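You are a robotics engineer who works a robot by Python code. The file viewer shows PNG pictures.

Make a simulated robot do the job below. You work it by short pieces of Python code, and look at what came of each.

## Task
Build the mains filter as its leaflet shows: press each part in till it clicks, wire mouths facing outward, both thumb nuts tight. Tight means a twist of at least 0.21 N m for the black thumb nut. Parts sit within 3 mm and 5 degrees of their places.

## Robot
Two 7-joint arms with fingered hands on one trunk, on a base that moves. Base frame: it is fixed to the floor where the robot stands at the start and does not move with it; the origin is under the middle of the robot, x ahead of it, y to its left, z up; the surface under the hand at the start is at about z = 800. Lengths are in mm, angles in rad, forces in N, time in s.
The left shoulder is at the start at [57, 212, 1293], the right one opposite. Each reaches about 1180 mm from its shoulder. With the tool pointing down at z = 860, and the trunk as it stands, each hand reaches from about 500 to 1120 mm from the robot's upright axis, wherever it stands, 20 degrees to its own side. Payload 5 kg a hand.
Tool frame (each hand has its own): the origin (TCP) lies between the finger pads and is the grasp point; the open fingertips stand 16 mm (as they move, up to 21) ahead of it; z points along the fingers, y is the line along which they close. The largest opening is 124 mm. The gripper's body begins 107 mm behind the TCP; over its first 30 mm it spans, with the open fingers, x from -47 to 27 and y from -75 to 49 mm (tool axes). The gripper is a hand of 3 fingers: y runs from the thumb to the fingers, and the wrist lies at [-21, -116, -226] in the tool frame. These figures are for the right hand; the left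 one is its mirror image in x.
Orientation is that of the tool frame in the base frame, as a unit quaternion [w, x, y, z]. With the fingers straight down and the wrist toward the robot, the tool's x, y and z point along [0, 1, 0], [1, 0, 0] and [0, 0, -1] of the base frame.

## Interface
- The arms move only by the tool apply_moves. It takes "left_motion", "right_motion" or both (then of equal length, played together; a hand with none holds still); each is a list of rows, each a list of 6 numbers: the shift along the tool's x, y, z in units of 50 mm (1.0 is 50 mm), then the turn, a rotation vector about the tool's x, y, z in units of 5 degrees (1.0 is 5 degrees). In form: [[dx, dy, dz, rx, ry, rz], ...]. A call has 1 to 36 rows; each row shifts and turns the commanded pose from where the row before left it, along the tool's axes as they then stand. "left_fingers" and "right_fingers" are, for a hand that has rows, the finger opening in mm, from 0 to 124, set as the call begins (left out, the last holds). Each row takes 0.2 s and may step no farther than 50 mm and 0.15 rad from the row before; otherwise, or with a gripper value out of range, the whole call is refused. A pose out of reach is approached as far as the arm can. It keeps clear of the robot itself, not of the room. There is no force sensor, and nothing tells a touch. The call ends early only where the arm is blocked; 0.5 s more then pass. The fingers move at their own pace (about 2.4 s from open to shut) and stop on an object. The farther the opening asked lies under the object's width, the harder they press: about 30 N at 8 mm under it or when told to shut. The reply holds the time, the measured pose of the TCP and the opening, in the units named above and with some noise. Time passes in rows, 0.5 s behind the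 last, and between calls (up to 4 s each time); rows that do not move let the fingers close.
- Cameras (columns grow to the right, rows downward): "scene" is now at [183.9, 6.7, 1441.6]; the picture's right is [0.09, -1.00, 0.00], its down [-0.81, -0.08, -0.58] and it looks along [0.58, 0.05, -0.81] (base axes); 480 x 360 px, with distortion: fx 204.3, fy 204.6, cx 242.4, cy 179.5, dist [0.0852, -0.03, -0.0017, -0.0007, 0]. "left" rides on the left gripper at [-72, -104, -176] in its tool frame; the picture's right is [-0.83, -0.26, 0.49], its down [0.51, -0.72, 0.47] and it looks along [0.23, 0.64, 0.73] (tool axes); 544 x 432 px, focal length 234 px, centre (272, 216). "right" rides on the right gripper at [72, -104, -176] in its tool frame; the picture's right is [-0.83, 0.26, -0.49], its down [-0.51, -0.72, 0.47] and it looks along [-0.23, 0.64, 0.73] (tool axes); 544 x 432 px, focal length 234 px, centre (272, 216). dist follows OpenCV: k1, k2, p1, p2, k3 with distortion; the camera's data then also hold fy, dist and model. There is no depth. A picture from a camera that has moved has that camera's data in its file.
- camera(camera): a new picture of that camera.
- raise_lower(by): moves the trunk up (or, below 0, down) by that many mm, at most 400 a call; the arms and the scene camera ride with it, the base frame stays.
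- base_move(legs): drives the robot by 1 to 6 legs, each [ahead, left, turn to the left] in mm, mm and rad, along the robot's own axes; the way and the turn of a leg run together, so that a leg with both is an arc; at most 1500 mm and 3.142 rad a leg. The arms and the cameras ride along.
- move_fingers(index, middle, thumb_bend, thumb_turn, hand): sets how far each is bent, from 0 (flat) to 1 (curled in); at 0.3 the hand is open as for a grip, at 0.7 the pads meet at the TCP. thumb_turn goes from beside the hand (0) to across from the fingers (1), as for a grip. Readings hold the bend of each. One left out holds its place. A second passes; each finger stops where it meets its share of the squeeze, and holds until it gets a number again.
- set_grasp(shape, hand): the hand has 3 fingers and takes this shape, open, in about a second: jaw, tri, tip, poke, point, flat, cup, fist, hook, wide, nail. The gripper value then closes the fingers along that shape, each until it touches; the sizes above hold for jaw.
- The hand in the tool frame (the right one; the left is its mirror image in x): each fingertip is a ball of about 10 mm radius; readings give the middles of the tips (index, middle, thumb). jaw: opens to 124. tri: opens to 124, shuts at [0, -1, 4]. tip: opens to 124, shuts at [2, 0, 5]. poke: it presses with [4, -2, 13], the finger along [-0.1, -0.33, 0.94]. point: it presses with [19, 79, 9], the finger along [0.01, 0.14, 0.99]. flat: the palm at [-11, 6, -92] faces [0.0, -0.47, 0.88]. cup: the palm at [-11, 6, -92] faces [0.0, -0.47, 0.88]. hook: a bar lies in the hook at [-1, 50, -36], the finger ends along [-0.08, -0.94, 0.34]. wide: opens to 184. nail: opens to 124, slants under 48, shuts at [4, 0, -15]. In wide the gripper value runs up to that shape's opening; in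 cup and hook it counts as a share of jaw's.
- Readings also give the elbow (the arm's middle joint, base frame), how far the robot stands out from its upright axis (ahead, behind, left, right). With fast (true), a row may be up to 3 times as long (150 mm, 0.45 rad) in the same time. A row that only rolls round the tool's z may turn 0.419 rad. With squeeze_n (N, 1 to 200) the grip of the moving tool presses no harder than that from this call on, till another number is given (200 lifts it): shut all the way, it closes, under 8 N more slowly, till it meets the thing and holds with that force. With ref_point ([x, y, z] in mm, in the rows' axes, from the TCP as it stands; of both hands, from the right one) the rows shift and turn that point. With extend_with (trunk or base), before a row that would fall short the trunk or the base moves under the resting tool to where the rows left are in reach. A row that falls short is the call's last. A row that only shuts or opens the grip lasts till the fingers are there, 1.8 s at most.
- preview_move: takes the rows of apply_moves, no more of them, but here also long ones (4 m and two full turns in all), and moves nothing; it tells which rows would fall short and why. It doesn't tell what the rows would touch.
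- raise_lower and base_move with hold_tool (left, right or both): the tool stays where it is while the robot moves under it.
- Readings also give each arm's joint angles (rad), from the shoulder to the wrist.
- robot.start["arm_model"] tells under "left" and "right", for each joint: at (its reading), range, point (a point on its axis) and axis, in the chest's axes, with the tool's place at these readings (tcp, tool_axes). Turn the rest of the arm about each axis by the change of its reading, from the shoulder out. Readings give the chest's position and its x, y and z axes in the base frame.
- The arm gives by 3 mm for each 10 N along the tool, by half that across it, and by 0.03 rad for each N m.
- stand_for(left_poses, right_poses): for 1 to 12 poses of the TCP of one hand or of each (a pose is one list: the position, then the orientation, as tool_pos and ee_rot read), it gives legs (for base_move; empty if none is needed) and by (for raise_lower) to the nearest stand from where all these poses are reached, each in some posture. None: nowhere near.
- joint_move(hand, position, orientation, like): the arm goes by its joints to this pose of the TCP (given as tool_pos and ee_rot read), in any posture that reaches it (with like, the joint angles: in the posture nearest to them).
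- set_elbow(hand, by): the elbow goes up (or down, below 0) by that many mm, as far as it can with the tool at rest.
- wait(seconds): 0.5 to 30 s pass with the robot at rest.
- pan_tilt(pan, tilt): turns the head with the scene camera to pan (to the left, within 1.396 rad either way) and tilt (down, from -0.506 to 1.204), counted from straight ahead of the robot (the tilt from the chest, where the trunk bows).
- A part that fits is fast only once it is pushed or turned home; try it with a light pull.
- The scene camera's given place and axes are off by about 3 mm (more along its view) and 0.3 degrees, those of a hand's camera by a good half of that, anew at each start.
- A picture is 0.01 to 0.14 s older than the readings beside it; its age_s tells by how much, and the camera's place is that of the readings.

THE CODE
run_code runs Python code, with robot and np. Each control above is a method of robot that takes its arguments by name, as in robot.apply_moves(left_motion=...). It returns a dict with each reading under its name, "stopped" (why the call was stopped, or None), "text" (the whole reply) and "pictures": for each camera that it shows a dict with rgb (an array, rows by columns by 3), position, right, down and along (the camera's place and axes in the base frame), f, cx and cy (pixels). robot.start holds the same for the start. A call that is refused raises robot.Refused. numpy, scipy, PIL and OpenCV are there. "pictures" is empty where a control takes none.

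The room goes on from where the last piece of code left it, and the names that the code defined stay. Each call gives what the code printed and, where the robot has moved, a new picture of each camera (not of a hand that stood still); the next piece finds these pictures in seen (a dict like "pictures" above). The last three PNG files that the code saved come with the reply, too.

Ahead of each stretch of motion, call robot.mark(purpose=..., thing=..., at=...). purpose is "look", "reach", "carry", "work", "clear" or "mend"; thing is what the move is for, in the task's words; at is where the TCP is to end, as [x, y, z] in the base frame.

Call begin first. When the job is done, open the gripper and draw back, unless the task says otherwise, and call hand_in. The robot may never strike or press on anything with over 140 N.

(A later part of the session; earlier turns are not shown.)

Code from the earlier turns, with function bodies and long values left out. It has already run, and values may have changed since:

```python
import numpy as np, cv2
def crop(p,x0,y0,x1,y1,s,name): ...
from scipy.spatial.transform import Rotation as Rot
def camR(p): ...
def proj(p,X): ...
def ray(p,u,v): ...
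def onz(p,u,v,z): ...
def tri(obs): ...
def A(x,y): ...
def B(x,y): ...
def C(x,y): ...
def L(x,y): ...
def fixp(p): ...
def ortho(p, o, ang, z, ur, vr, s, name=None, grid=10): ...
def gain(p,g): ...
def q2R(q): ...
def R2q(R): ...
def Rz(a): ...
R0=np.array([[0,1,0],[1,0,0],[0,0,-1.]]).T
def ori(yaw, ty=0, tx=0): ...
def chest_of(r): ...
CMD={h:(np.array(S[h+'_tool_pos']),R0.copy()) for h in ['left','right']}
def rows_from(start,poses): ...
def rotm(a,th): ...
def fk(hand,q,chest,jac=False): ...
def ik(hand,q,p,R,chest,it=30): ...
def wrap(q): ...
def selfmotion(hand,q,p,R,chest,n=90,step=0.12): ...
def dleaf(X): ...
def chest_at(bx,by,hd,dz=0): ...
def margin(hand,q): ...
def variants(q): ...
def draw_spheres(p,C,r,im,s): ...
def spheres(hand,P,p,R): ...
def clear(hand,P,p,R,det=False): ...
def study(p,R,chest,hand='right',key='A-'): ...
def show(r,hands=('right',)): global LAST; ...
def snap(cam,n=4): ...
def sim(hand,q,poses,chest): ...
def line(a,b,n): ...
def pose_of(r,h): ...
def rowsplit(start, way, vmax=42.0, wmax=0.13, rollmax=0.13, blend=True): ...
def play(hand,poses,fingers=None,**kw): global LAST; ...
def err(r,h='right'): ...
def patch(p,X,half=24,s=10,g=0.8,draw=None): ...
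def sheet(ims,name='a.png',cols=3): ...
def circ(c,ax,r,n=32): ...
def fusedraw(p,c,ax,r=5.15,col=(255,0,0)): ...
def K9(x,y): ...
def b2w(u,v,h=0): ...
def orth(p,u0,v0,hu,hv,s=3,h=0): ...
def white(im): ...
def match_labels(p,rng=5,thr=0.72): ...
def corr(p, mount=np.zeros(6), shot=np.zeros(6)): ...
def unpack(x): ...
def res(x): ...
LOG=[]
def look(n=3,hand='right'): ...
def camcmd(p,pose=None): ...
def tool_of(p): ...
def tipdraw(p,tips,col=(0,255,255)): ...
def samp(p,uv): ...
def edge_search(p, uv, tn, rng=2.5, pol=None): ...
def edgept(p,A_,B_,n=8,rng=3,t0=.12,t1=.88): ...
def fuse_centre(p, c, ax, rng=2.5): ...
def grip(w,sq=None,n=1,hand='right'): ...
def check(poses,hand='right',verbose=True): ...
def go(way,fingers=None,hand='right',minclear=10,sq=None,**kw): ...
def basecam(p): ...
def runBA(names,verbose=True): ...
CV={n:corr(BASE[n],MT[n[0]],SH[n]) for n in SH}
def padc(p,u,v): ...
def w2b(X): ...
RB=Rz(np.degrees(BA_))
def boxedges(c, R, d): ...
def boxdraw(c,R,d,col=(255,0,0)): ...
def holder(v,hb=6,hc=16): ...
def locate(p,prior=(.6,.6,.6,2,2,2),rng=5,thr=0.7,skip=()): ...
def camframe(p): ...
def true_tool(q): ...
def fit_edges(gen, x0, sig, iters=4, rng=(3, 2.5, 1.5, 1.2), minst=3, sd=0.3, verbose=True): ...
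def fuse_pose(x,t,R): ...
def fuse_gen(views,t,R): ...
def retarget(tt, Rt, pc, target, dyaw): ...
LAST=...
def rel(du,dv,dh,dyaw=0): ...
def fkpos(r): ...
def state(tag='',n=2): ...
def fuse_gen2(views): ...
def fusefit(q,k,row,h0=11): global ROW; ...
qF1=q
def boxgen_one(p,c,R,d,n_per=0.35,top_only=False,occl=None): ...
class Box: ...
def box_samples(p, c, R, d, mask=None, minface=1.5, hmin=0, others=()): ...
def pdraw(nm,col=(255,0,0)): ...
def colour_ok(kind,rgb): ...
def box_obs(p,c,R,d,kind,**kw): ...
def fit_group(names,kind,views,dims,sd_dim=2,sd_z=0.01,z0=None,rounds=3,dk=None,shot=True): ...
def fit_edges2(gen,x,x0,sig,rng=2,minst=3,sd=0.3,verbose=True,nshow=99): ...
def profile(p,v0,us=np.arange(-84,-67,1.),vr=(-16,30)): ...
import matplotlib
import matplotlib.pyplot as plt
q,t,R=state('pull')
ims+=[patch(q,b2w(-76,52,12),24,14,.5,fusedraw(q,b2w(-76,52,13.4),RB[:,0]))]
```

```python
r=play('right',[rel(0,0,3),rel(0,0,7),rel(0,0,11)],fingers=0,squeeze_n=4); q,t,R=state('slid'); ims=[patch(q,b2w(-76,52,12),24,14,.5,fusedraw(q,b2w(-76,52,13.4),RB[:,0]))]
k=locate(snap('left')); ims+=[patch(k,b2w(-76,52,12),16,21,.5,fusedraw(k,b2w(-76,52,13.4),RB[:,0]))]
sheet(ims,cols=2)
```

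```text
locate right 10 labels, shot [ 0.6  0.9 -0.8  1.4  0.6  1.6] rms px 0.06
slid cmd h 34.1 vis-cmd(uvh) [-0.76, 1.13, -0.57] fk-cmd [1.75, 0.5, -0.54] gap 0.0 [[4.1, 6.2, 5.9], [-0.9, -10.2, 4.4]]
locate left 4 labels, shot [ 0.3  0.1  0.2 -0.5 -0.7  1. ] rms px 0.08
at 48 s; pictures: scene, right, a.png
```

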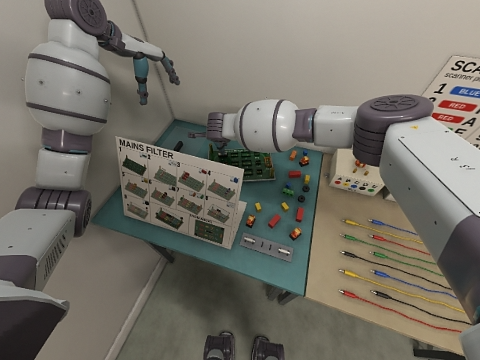

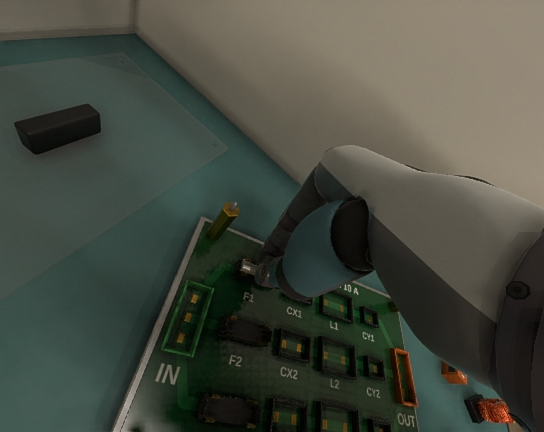

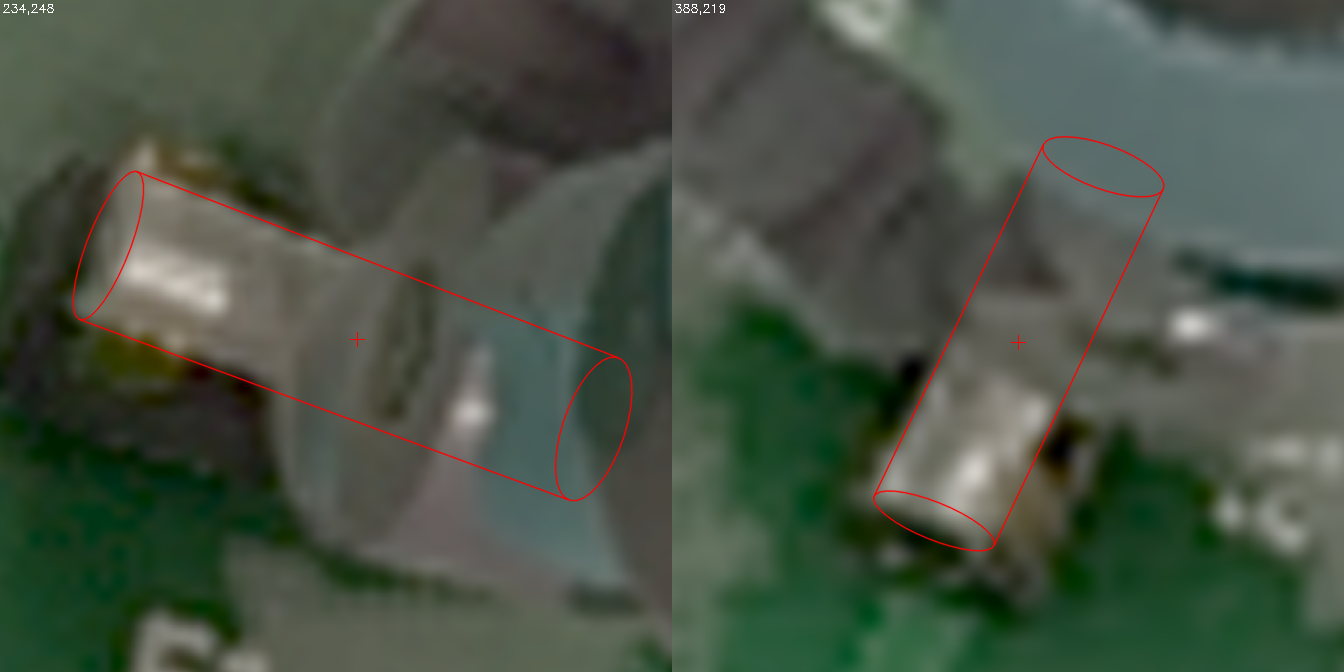

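```python
FP={0:np.array([520.0,-106.2,816.6]),2:np.array([518.6,-226.5,816.6])}; FAX=np.array([-0.011,-1,0])
Rg=ori(-8.0); tg=FP[0]-Rg@np.array([1.0,-0.9,4.7]); c=CMD['right'][0]
robot.mark(purpose='reach',thing='second fuse',at=tg.tolist())
r=go([(c+[0,-5,45],CMD['right'][1]),((850,-20,905),ori(14)),((790,-165,910),ori(8)),((600,-175,900),ori(-4)),(tg+[8,-12,50],Rg),(tg+[0,0,28],Rg),(tg+[0,0,12],Rg)],fingers=30,sq=15)
r=play('right',[(tg+[0,0,4],Rg),(tg,Rg)])
def fuse_on_rack(k):
    p=look(3); q=locate(p,rng=7); t,R=true_tool(q)
    def gen(x): return fuse_gen([(q,[-17,-9,-6,-3,0,3,6],[-9,-7,-5,-3,-1],1)],FP[k],Rz(-0.63)@R0)(x)
    x=fit_edges(gen,[0,0,0,0,0],[2,2,0.05,0.2,0.05],rng=(2.5,1.5,1.2,1.2)); c,a=fuse_pose(x,FP[k],Rz(-0.63)@R0)
    print('in tool',R.T@(c-t),'true-cmd',t-CMD['right'][0],LAST['right_fingertips'],LAST['right_finger_gap'])
    sheet([patch(q,c,28,12,.6,fusedraw(q,c,a)),patch(q,c,28,12,.6)],cols=2); return q,c,a,t,R
q,c,a,t,R=fuse_on_rack(0)
```

```text
clear min 26 at row 16/17 sphere 12; joint margin 0.08; end q [1.27, 0.43, -1.96, 2.27, 0.35, -1.9, 2.27] elbow [ 633. -484. 1131.]
t=52.7 stopped=None
 right pos [520.3, -107.3, 831.3] gap 32.3 shape tip tips [[1.4, 25.6, 4.9], [-13.1, -4.6, -56.8], [-0.1, -26.9, 3.4]]
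   q [1.267, 0.435, -1.957, 2.274, 0.346, -1.897, 2.269] elbow [630.2, -484.7, 1126.0]
   err ([-0.45, 0.02, -2.0], [-0.09, -0.08, 0.13]) clear 26 chest [156.6, -193.5, 1364.7]
few labels []
fit [0.33, 0.21, -0.0, -0.04, -0.0] sd [0.17, 0.11, 0.05, 0.2, 0.05] n 17.0 med px 0.19
in tool [ 0.4 -0.3  3.5] true-cmd [-0.3  0.9 -1.2] [[1.4, 25.6, 4.9], [-13.1, -4.6, -56.8], [-0.1, -26.9, 3.4]] 32.3
at 53 s; pictures: scene, right, a.png
```

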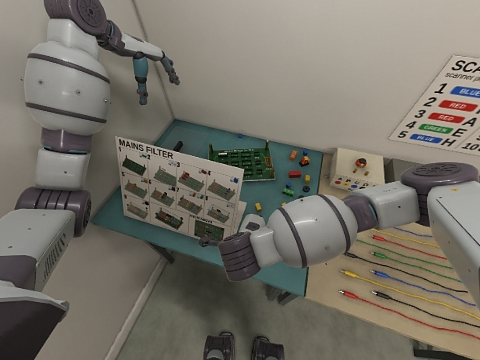

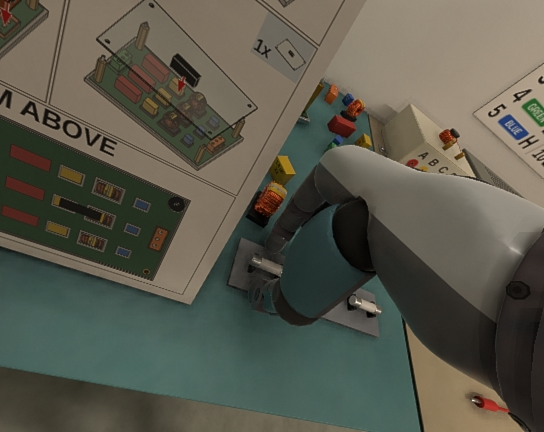

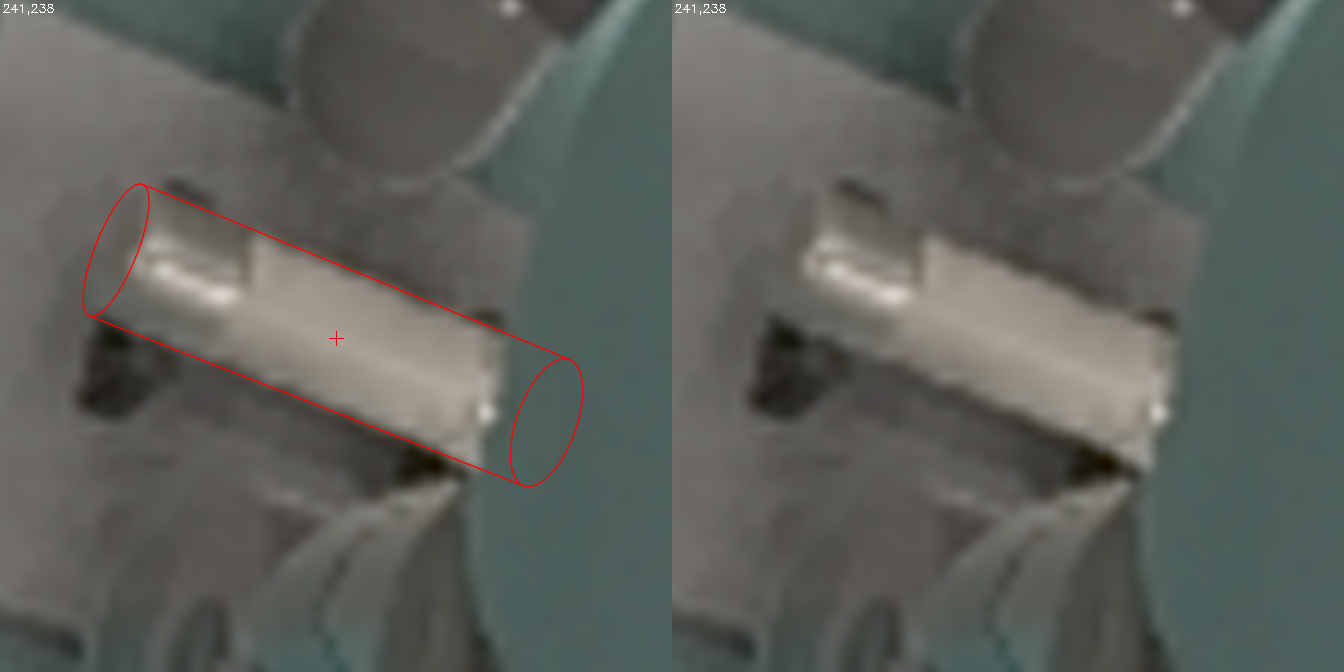

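```python
r=grip(0,15,4); show(r)
xf=np.array([1.0,-0.7,5.7,-7.6,0]); Rp=ori(13.6)
tgt=b2w(-76,0,23)-Rp@xf[:3]-RB@np.array([-1.0,0.5,-0.5])
robot.mark(purpose='carry',thing='fuse to F2',at=(tgt-[0,0,9.6]).tolist())
c=CMD['right'][0]
way=[(c+[0,0,28],Rg),((590,-180,900),ori(-2)),((790,-170,912),ori(10)),((825,-20,905),Rp),(tgt+[3,-8,30],Rp),(tgt+[0,0,8],Rp),(tgt,Rp)]
r=go(way)
def fuse_hover(row):
    r=robot.wait(seconds=0.5)
    q,t,R=state(n=4); k=locate(snap('left'))
    g=fuse_gen([(q,[-17,-15,-13,-11,-9,-7.5],[-17,-15,-13,-11.5],1),(k,[-17,-15,-13,10,12,14],[-17,-15,-13],0)],t,R)
    x2=fit_edges(g,xf,[1,.7,1,2,4],rng=(1.8,1.5,1.2,1.2)); c,a=fuse_pose(x2,t,R); print(w2b(c),np.degrees(np.arctan2(*(RB.T@a)[[1,0]])),a[2])
    sheet([patch(q,c,24,14,.5,fusedraw(q,c,a)),patch(k,c,16,21,.5,fusedraw(k,c,a)),patch(q,c,24,14,.5),patch(k,c,16,21,.5)],cols=2); return x2,c,a
x2,c,a=fuse_hover(0)
```

```text
t=55.1 stopped=None
 right pos [519.2, -108.0, 820.7] gap 20.7 shape tip tips [[2.9, 14.1, 2.7], [-11.6, -4.1, -65.7], [1.3, -12.9, 3.0]]
   q [1.267, 0.431, -1.974, 2.258, 0.335, -1.881, 2.278] elbow [632.6, -481.5, 1127.3]
clear min 23 at row 16/17 sphere 8; joint margin 0.09; end q [1.52, 0.2, -1.87, 1.51, 0.63, -1.17, 1.63] elbow [ 681. -361. 1228.]
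t=59.0 stopped=None
 right pos [813.8, 99.8, 843.3] gap 15.0 shape tip tips [[2.6, 12.3, 3.6], [-12.3, -3.3, -71.4], [1.6, -12.5, 2.4]]
   q [1.515, 0.194, -1.859, 1.499, 0.635, -1.175, 1.618] elbow [681.3, -358.5, 1222.9]
   err ([2.16, 0.47, 1.1], [-0.18, 0.14, -0.11]) clear 23 chest [157.0, -193.5, 1363.3]
locate right 10 labels, shot [-0.9  2.2 -0.6  0.3  0.6 -0.3] rms px 0.1
 cmd h 29.2 vis-cmd(uvh) [-2.62, 0.71, -0.68] fk-cmd [-1.4, 0.69, 0.25] gap 15.0 [[2.6, 12.3, 3.6], [1.6, -12.5, 2.4]]
locate left 5 labels, shot [ 0.2 -0.1  0.  -0.2 -0.6  1.2] rms px 0.04
fit [0.34, 1.04, 5.52, -6.53, 0.29] sd [0.44, 0.24, 0.65, 0.87, 2.58] n 23.0 med px 0.14
[-76.7   1.8  23. ] -1.322278432450493 -0.0049257506169287655
at 60 s; pictures: scene, right, a.png
```

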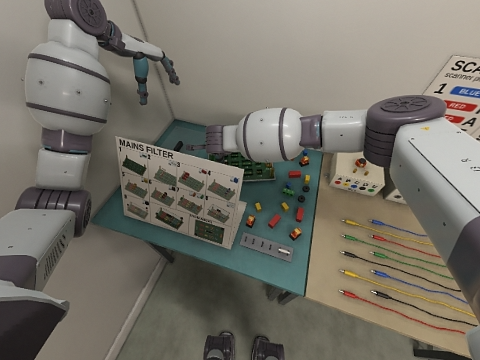

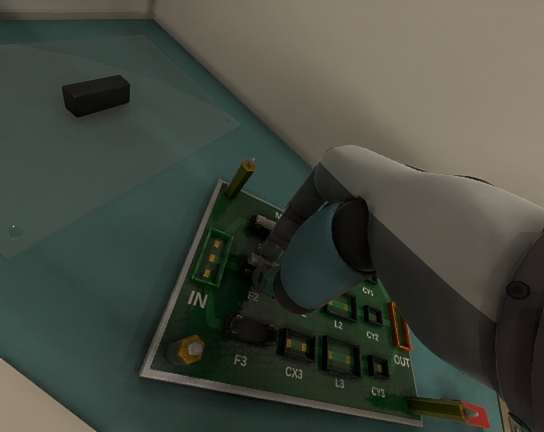

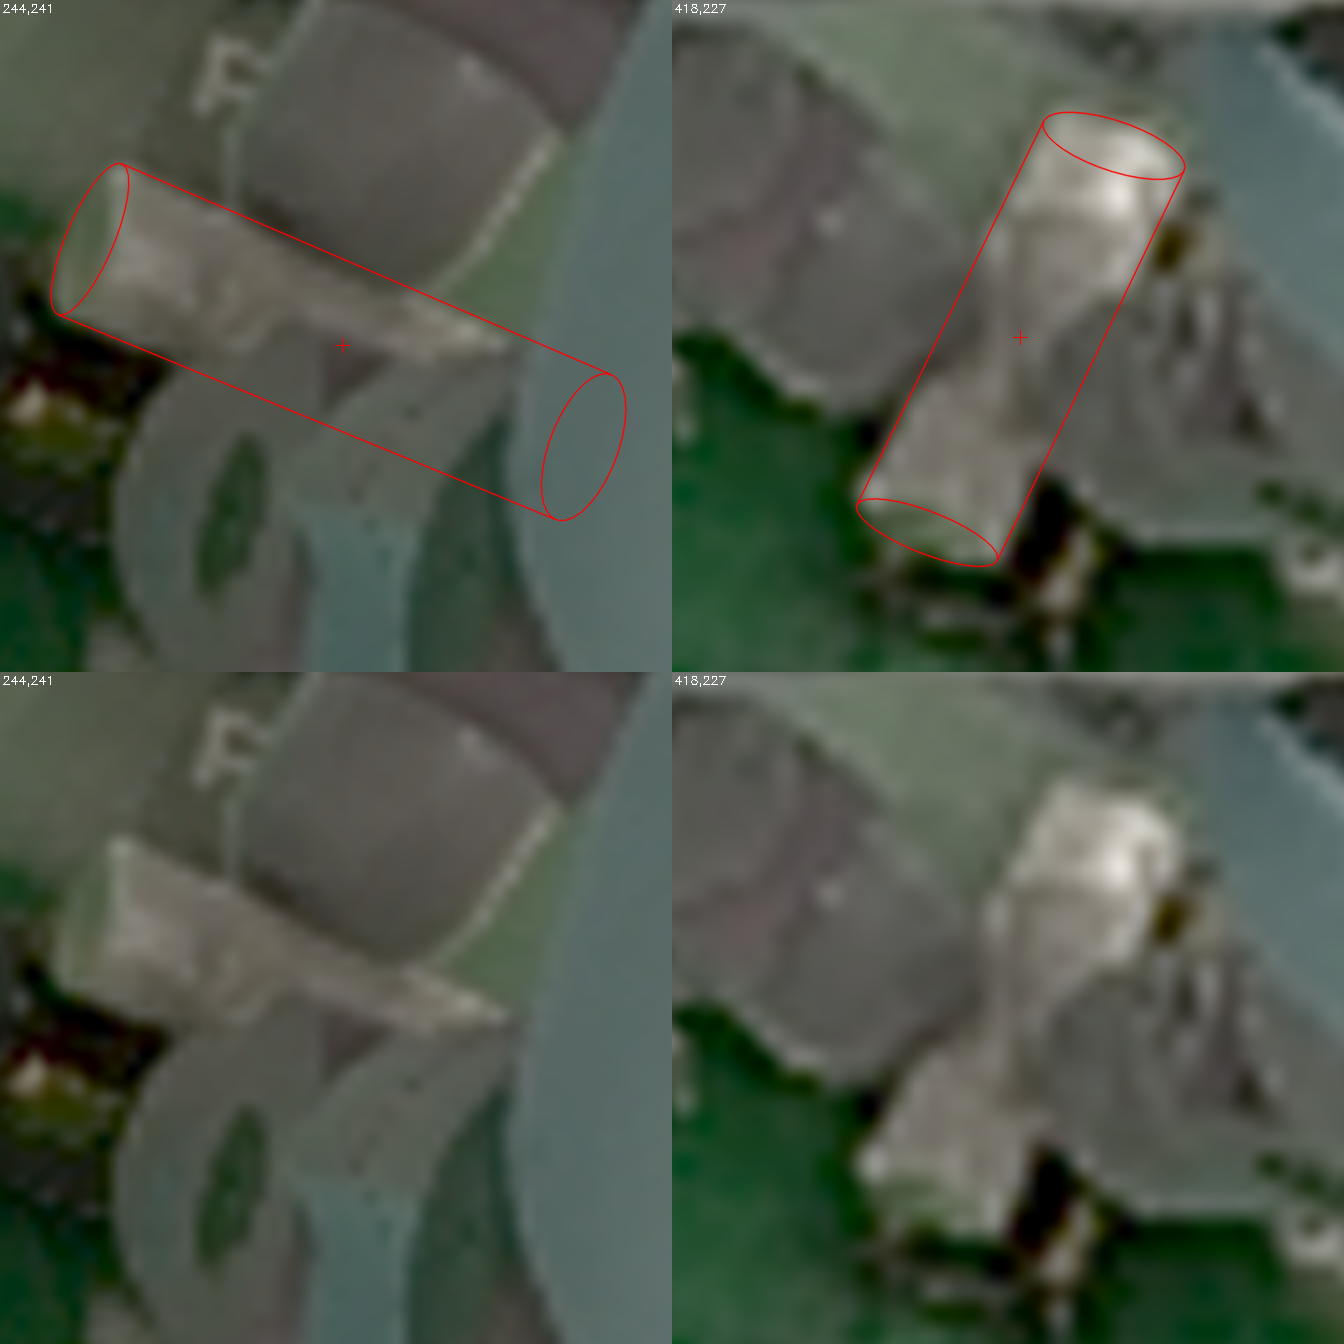

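```python
def press_seq(d,dyaw,drop,over,steps=None):
    du,dv=d; ps=[rel(du,dv,-min(2,drop*0.25),dyaw),rel(du,dv,-drop*0.55,dyaw),rel(du,dv,-drop,dyaw),rel(du,dv,-drop-over*0.5,dyaw),rel(du,dv,-drop-over,dyaw)]
    return play('right',ps)
robot.mark(purpose='work',thing='press the fuse into F2',at=rel(0.7,-1.8,-9.6)[0].tolist())
r=press_seq((0.7,-1.8),1.2,9.6,9); q,t,R=state('pressed'); print(w2b(fuse_pose(x2,t,R)[0]),r['stopped'])
ims=[patch(q,b2w(-76,0,12),24,14,.5,fusedraw(q,b2w(-76,0,13.4),RB[:,0]))]
k=locate(snap('left')); ims+=[patch(k,b2w(-76,0,12),16,21,.5,fusedraw(k,b2w(-76,0,13.4),RB[:,0]))]; sheet(ims,cols=2)
```

```text
locate right 9 labels, shot [-1.   1.7  2.2  0.5  0.3  0.7] rms px 0.11
pressed cmd h 10.6 vis-cmd(uvh) [-1.98, -0.32, 5.82] fk-cmd [-0.81, -0.92, 7.96] gap 15.5 [[3.1, 12.6, 4.1], [0.6, -10.6, 1.7]]
[-75.4  -1.   10.9] None
locate left 7 labels, shot [ 0.1 -0.2  0.1 -0.8 -0.3  0.1] rms px 0.06
at 61 s; pictures: scene, right, a.png
```

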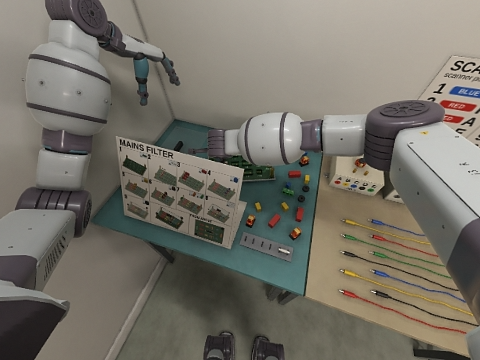

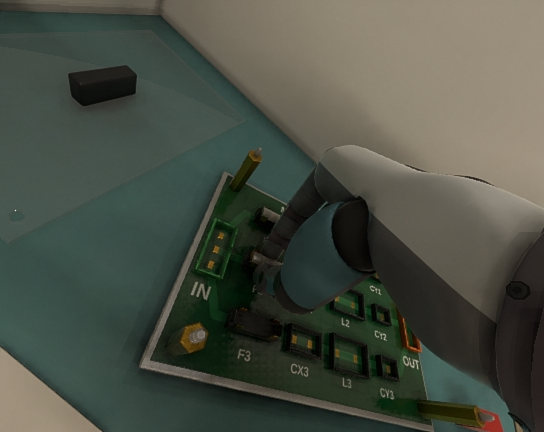

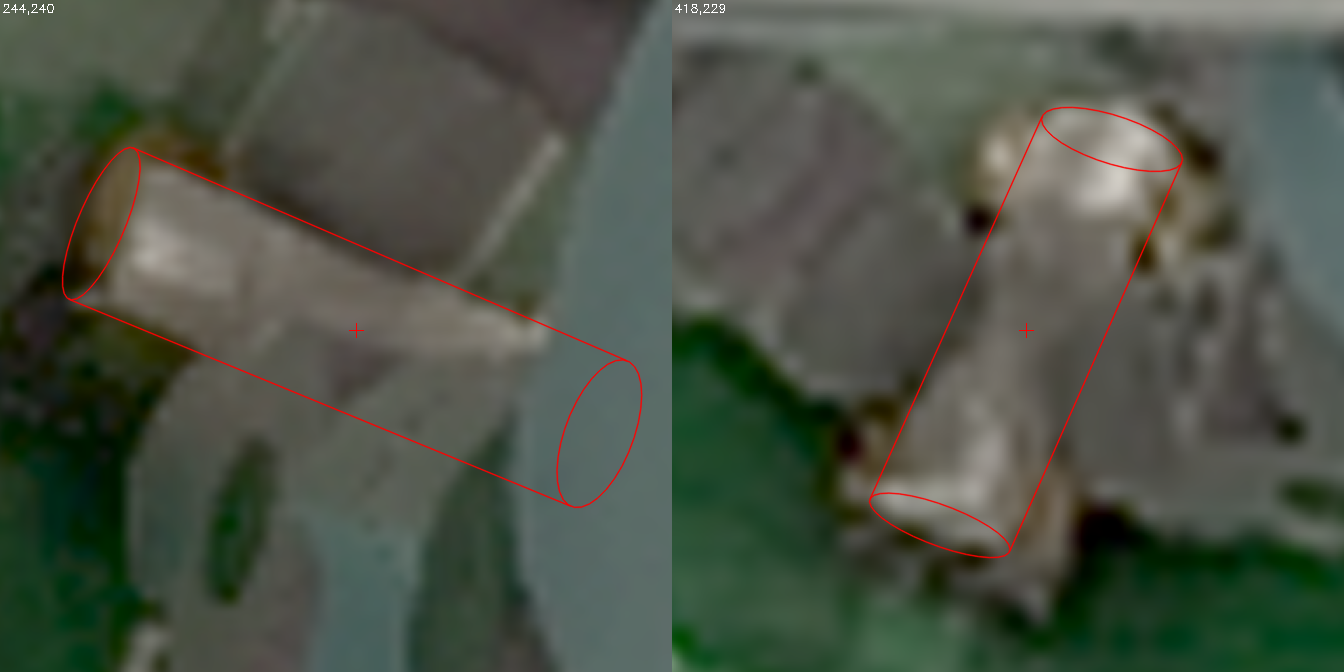

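```python
robot.mark(purpose='work',thing='light pull on the fuse in F2',at=rel(0,0,24)[0].tolist())
r=play('right',[rel(0,0,5),rel(0,0,9),rel(0,0,12),rel(0,0,16),rel(0,0,20),rel(0,0,24)],fingers=0,squeeze_n=5); q,t,R=state('slid')
ims=[patch(q,b2w(-76,0,12),24,14,.5,fusedraw(q,b2w(-76,0,13.4),RB[:,0]))]
k=locate(snap('left')); ims+=[patch(k,b2w(-76,0,12),16,21,.5,fusedraw(k,b2w(-76,0,13.4),RB[:,0]))]; sheet(ims,cols=2)
```

```text
locate right 12 labels, shot [-0.5  0.6 -0.7  0.7  0.4 -0.1] rms px 0.11
slid cmd h 34.6 vis-cmd(uvh) [-1.03, -0.6, -0.5] fk-cmd [-0.23, -0.31, -0.33] gap 3.5 [[3.5, 12.2, 5.4], [-0.1, -10.7, 3.4]]
locate left 7 labels, shot [ 0.4 -0.4  0.1 -1.1 -1.3 -1.1] rms px 0.05
at 63 s; pictures: scene, right, a.png
```

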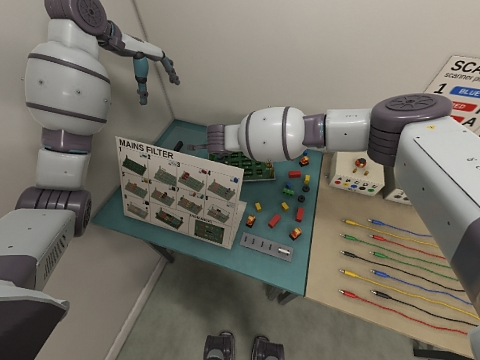

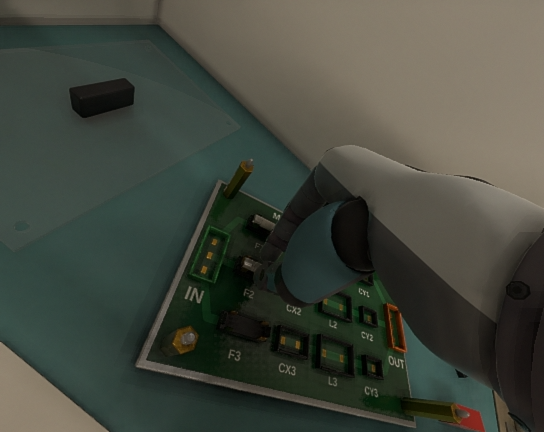

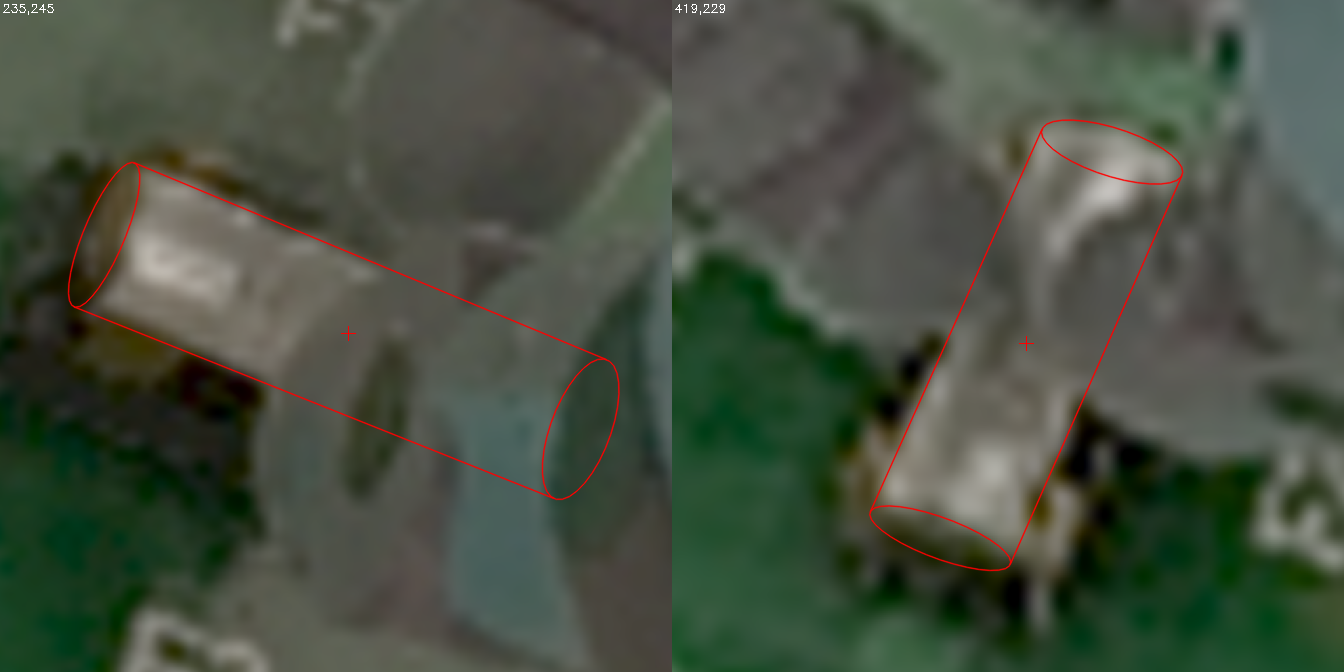

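```python
qn=np.array(LAST['right_joint angles']); cst=chest_of(LAST)
for ty,tx in [(20,0),(25,0),(30,0),(20,5),(25,5),(30,5)]:
    R=ori(14.5,ty,tx); o=[]
    for h in (11,19,30,60,90):
        p=b2w(-76,-52,h); s=sim('right',qn,line(CMD['right'],(p,R),4),cst)[-1]; o.append((round(s[0][0]),s[0][1]))
    R2=ori(-7,ty,tx); s=sim('right',np.array([1.27,0.43,-1.96,2.27,0.35,-1.9,2.27]),line((np.array([520,-107,830.]),ori(-8)),((519,-227,850),R2),6),cst)[-1]
    print(ty,tx,o,s[2].round(2).tolist())
```

```text
20 0 [(8, 8), (4, 8), (-1, 8), (-4, 8), (8, 8)] [1.3, 0.92, -2.17, 2.5, -0.14, -1.48, 2.4]
25 0 [(16, 8), (13, 8), (7, 8), (0, 8), (7, 8)] [1.28, 0.96, -2.18, 2.49, -0.23, -1.39, 2.46]
30 0 [(27, 8), (23, 8), (18, 8), (7, 8), (8, 8)] [1.26, 1.01, -2.19, 2.48, -0.34, -1.31, 2.52]
20 5 [(22, 8), (19, 8), (16, 8), (17, 8), (29, 8)] [1.31, 0.96, -2.12, 2.5, -0.04, -1.37, 2.35]
25 5 [(30, 8), (27, 8), (23, 8), (20, 8), (29, 8)] [1.29, 1.01, -2.14, 2.49, -0.13, -1.27, 2.4]
30 5 [(41, 8), (37, 8), (32, 8), (26, 8), (30, 8)] [1.27, 1.05, -2.15, 2.48, -0.24, -1.18, 2.47]
at 63 s; pictures: none, as the robot has not moved
```

```python
def ori(yaw,ty=0,tx=0):
    return Rz(yaw)@R0@Rot.from_euler('x',tx,degrees=True).as_matrix()@Rot.from_euler('y',ty,degrees=True).as_matrix()
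print(ori(0,25,5)@[-21,-116,-226])
Rg=ori(-6.8,25,5); mid=np.array([1.5,-0.6,3.4]); tg=FP[2]+[0,0,1.6]-Rg@mid-np.array([-0.3,0.6,-0.6]); c=CMD['right'][0]
robot.mark(purpose='reach',thing='third fuse',at=tg.tolist())
r=go([(c+[5,-8,40],CMD['right'][1]),((825,-20,905),ori(13,8,2)),((770,-170,908),ori(6,16,4)),((600,-215,890),ori(-4,24,5)),(tg+[14,0,40],Rg),(tg+[0,0,22],Rg),(tg+[0,0,10],Rg)],fingers=30,sq=15)
r=play('right',[(tg+[0,0,3],Rg),(tg,Rg)])
q,c,a,t,R=fuse_on_rack(2); print(c-t-R@mid)
```

```text
[ -98.5 -114.5  205.3]
clear min 29 at row 0/16 sphere 8; joint margin 0.03; end q [1.06, 1.05, -1.92, 2.45, -0.15, -1.26, 2.31] elbow [ 495. -744. 1174.]
t=66.4 stopped=None
 right pos [520.4, -229.3, 831.9] gap 29.5 shape tip tips [[2.2, 24.8, 5.1], [-12.3, -4.3, -56.9], [-0.2, -26.2, 3.9]]
   q [1.054, 1.045, -1.899, 2.452, -0.138, -1.262, 2.304] elbow [493.5, -745.6, 1173.2]
   err ([1.03, 0.67, 0.71], [-0.08, 0.0, 0.02]) clear 78 chest [157.7, -193.3, 1363.7]
locate right 10 labels, shot [-0.3  0.1 -0.5  0.3  3.9  0.2] rms px 0.18
fit [0.03, -0.44, 0.0, 0.0, 0.0] sd [0.15, 0.09, 0.05, 0.19, 0.05] n 17.0 med px 0.08
in tool [ 0.8 -1.8  5.4] true-cmd [ 0.6  0.3 -0.2] [[2.2, 24.8, 5.1], [-12.3, -4.3, -56.9], [-0.2, -26.2, 3.9]] 29.5
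[-1.3  0.3 -2. ]
at 67 s; pictures: scene, right, a.png
```

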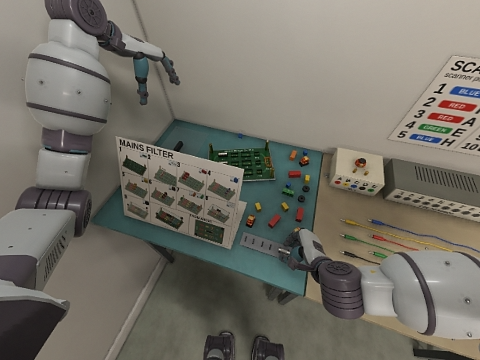

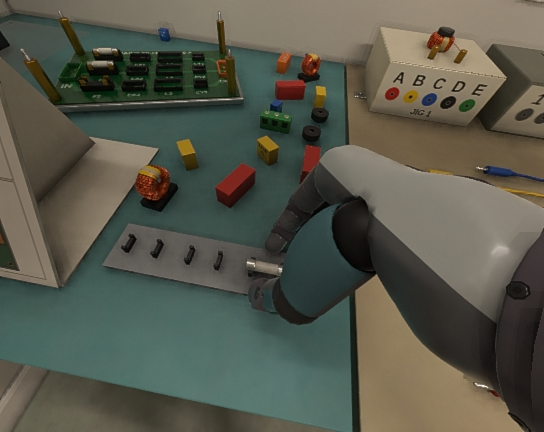

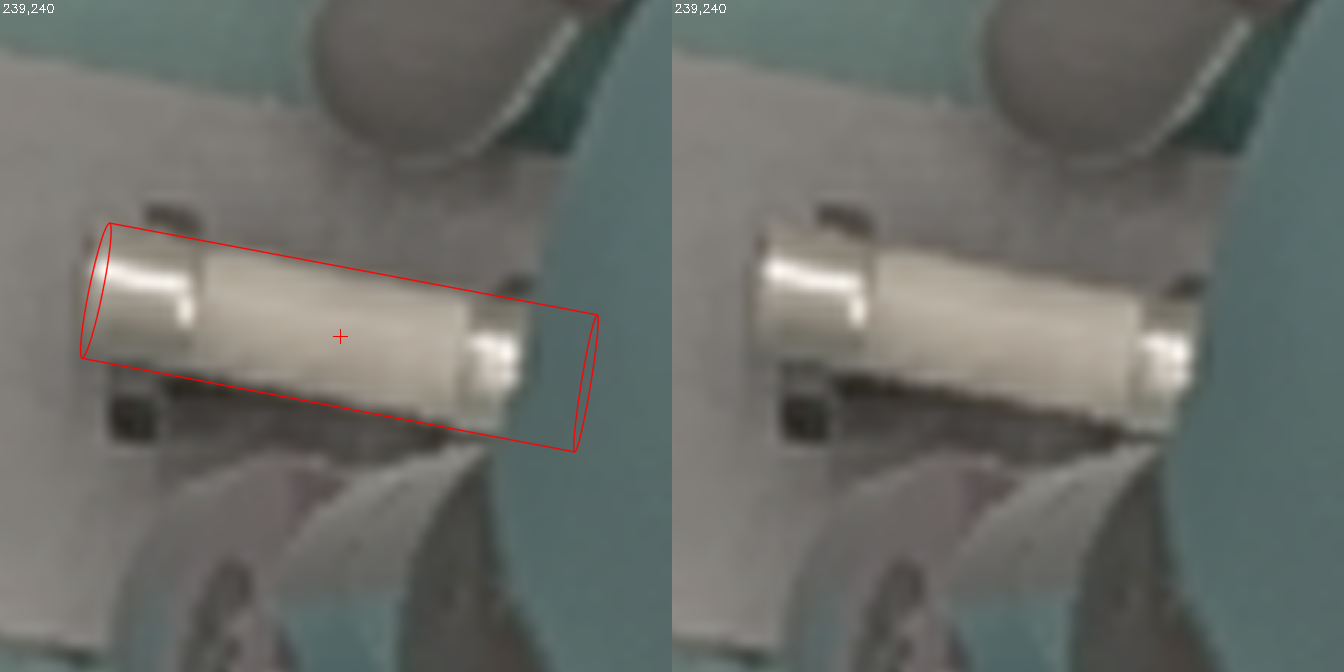

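```python
qside=q
r=play('right',[(CMD['right'][0]+[-0.9,0,-0.7],Rg)]*4,fingers=0,squeeze_n=15); show(r)
LEV=Rg.T@ori(-6.8)   # tool -> level frame
xf=np.r_[ori(-6.8).T@(Rg@mid+[0,0,-1.8]),-6.3,0]; print(xf)
Rp=ori(15.0,25,5); tgt=b2w(-76,-52,23)-Rp@LEV@xf[:3]-RB@np.array([-1.3,0.3,-0.5])
robot.mark(purpose='carry',thing='fuse to F3',at=(tgt-[0,0,9.6]).tolist())
c=CMD['right'][0]
r=go([(c+[1,0,12],Rg),(c+[12,3,36],Rg),((600,-210,890),ori(-2,25,5)),((775,-165,910),ori(10,25,5)),((800,-10,900),Rp),(tgt+[10,-8,30],Rp),(tgt+[0,0,8],Rp),(tgt,Rp)])
def fuse_hover(row):
    r=robot.wait(seconds=0.5)
    q,t,R=state(n=4); k=locate(snap('left')); R=R@LEV
    g=fuse_gen([(q,[-17,-15,-13,-11,-9,-7.5],[-17,-15,-13,-11.5],1),(k,[-17,-15,-13,10,12,14],[-17,-15,-13],0)],t,R)
    x2=fit_edges(g,xf,[1,.7,1,2,4],rng=(1.8,1.5,1.2,1.2)); c,a=fuse_pose(x2,t,R); print(w2b(c),np.degrees(np.arctan2(*(RB.T@a)[[1,0]])),a[2])
    sheet([patch(q,c,24,14,.5,fusedraw(q,c,a)),patch(k,c,16,21,.5,fusedraw(k,c,a)),patch(q,c,24,14,.5),patch(k,c,16,21,.5)],cols=2); return x2,c,a
x2,c,a=fuse_hover(-52)
```

```text
t=68.5 stopped=None
 right pos [519.2, -230.5, 820.9] gap 18.6 shape tip tips [[1.6, 16.4, 4.6], [-11.8, -5.0, -60.7], [0.8, -19.9, 2.7]]
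   q [1.045, 1.037, -1.915, 2.431, -0.159, -1.25, 2.318] elbow [492.4, -741.0, 1169.2]
[ 2.8 -0.8  4.2 -6.3  0. ]
clear min 23 at row 14/15 sphere 8; joint margin 0.04; end q [1.42, 0.43, -1.8, 1.69, 0.56, -0.82, 1.81] elbow [ 666. -473. 1196.]
t=72.0 stopped=None
 right pos [763.4, 79.6, 839.9] gap 0.0 shape tip tips [[4.3, 6.7, 5.4], [-13.1, -3.6, -70.0], [-2.0, -7.4, 3.4]]
   q [1.424, 0.424, -1.803, 1.686, 0.559, -0.819, 1.813] elbow [664.5, -469.7, 1197.1]
   err ([-0.69, 1.09, -0.79], [-0.19, -0.06, -0.07]) clear 24 chest [158.0, -193.8, 1363.3]
locate right 5 labels, shot [-0.3  1.2 -1.7  0.8  0.3 -0.2] rms px 0.11
 cmd h 27.7 vis-cmd(uvh) [-2.22, -0.29, -2.25] fk-cmd [-0.73, 1.01, -1.17] gap 0.0 [[4.3, 6.7, 5.4], [-2.0, -7.4, 3.4]]
locate left 11 labels, shot [ 0.5 -0.5 -0.  -0.9 -1.3 -1.1] rms px 0.07
fit [2.49, -2.28, 5.7, -4.61, 0.43] sd [0.28, 0.16, 1.05, 0.63, 3.55] n 19.0 med px 0.15
[-76.8 -54.1  19.7] -1.8251217991402764 -0.00885899479809042
at 74 s; pictures: scene, right, a.png
```

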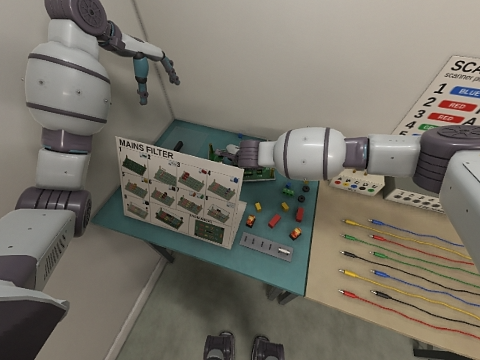

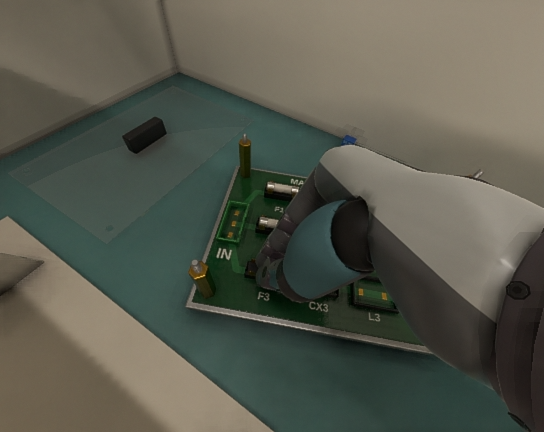

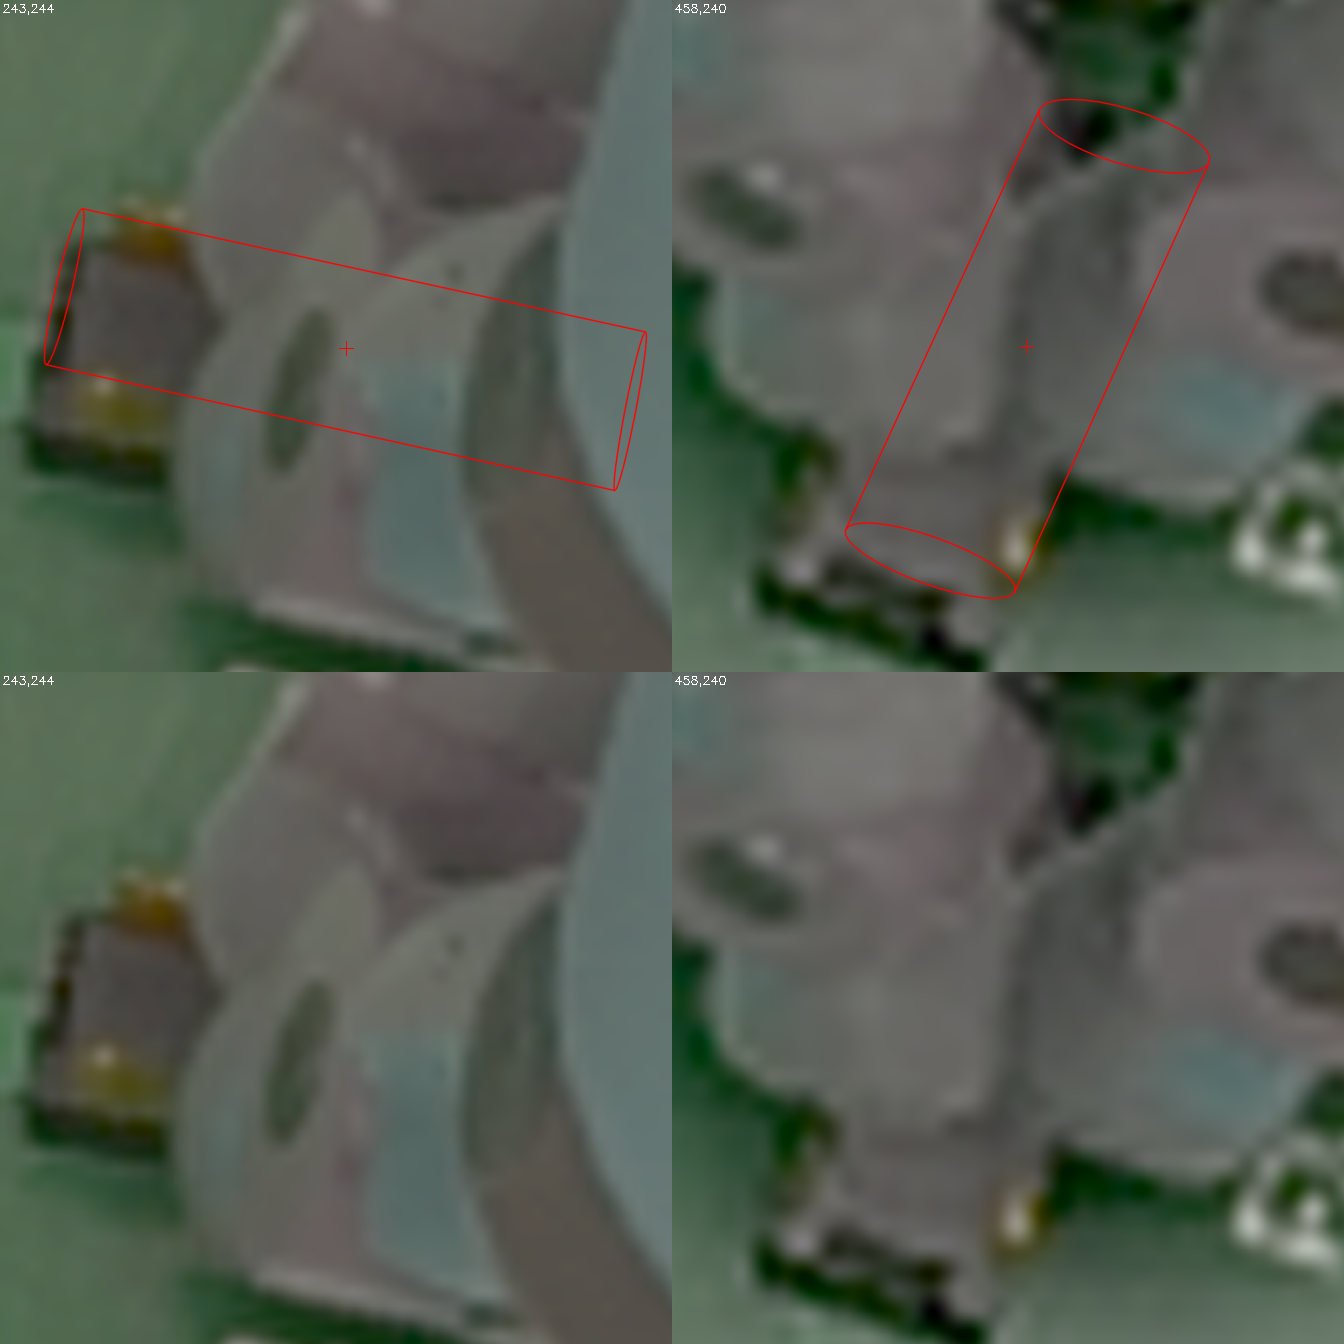

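```python
def tipd(r=None):
    r=LAST if r is None else r; f=np.array(r['right_fingertips']); return np.linalg.norm(f[0]-f[2])
def shut(sq,w=0):
    r=grip(w,sq); d=[tipd()]
    for i in range(4):
        r=grip(None); d.append(tipd())
        if abs(d[-1]-d[-2])<0.5: break
    print('shut',np.round(d,1),'gap',r['right_finger_gap'],r['right_fingertips'][::2],'t',r['clock']); return r
tg2=tg+[-0.9,0,-0.7]; c=CMD['right'][0]
robot.mark(purpose='mend',thing='third fuse, missed and still on the rack',at=tg2.tolist())
r=go([(c+[8,-8,32],Rp),((800,-10,900),Rp),((775,-165,910),ori(10,25,5)),((600,-215,890),ori(-4,25,5)),(tg2+[14,0,40],Rg),(tg2+[0,0,22],Rg),(tg2+[0,0,10],Rg)],fingers=28,sq=15)
q,c,a,t,R=fuse_on_rack(2); print(c-t-R@mid)
```

```text
clear min 25 at row 0/15 sphere 8; joint margin 0.03; end q [1.06, 1.04, -1.92, 2.45, -0.15, -1.26, 2.31] elbow [ 495. -744. 1173.]
t=78.1 stopped=None
 right pos [520.2, -229.5, 829.7] gap 27.2 shape tip tips [[2.1, 22.9, 5.2], [-12.8, -4.7, -56.3], [-0.6, -24.7, 3.5]]
   q [1.063, 1.04, -1.92, 2.45, -0.148, -1.262, 2.314] elbow [493.1, -743.1, 1176.7]
   err ([1.73, 0.47, -0.79], [-0.08, -0.14, -0.1]) clear 77 chest [158.4, -193.2, 1364.3]
locate right 11 labels, shot [ 0.2  0.7 -0.1  0.2  0.8  0.6] rms px 0.11
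fit [-0.14, -0.13, -0.0, -0.01, 0.0] sd [0.17, 0.09, 0.05, 0.2, 0.05] n 17.0 med px 0.1
in tool [-3.8  0.  13.8] true-cmd [0.9 0.9 0.2] [[2.1, 22.9, 5.2], [-12.8, -4.7, -56.3], [-0.6, -24.7, 3.5]] 27.2
[ -0.4  -0.4 -11.7]
at 78 s; pictures: scene, right, a.png
```

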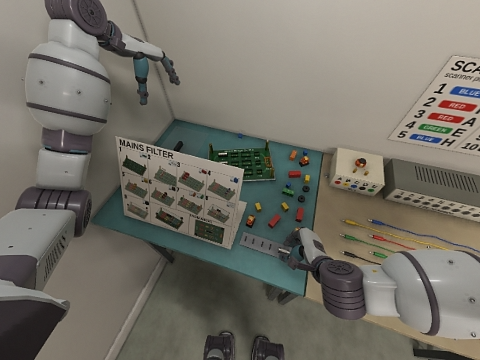

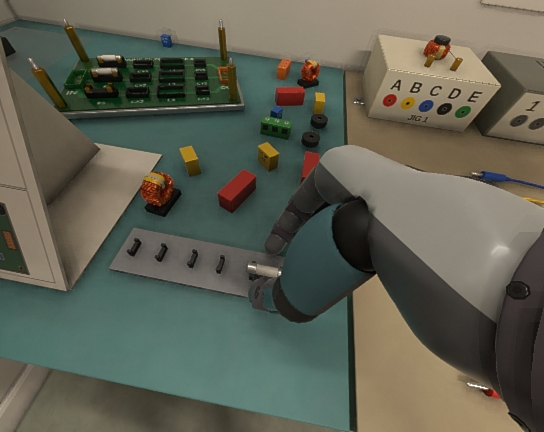

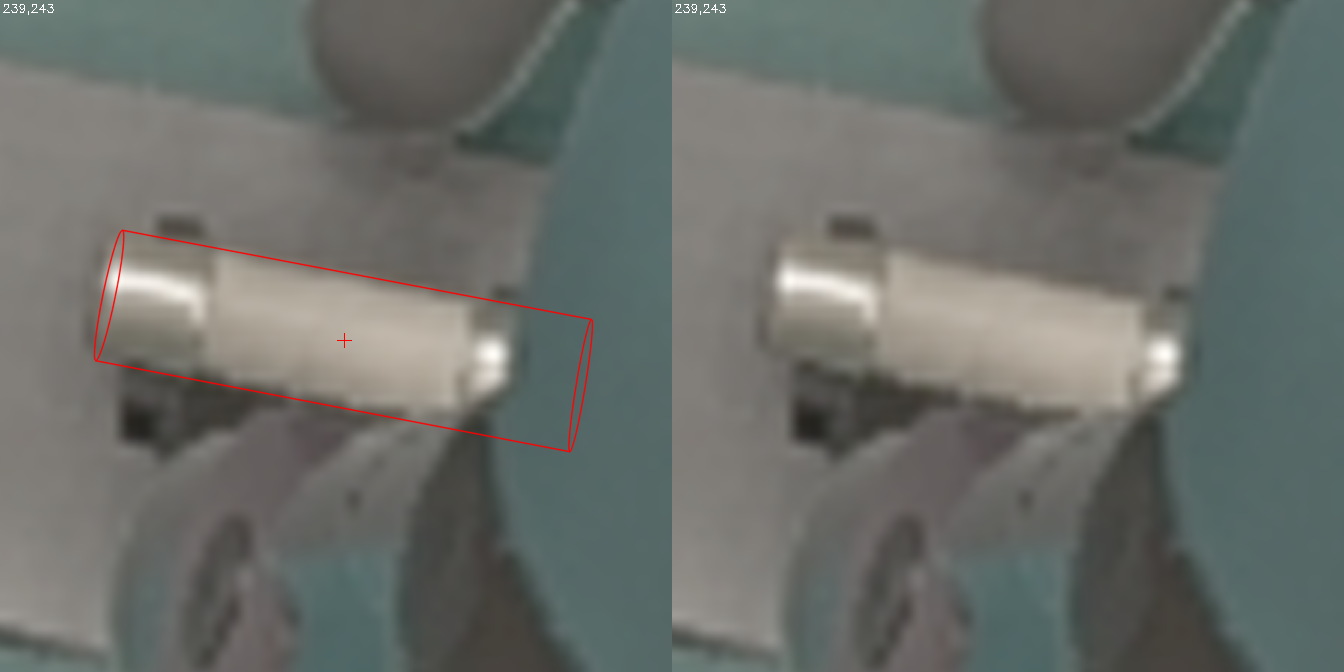

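```python
qside2=q
r=play('right',[(tg2+[0,0,4],Rg),(tg2+[0,0,-0.4],Rg)]); r=shut(15)
p=look(2); t,R=tool_of(p); sheet([patch(p,t,30,12,.6)],cols=1)
```

```text
shut [24.6 25. ] gap 2.8 [[4.5, 10.0, 5.0], [0.0, -14.5, 3.3]] t 80.9
at 81 s; pictures: scene, right, a.png
```

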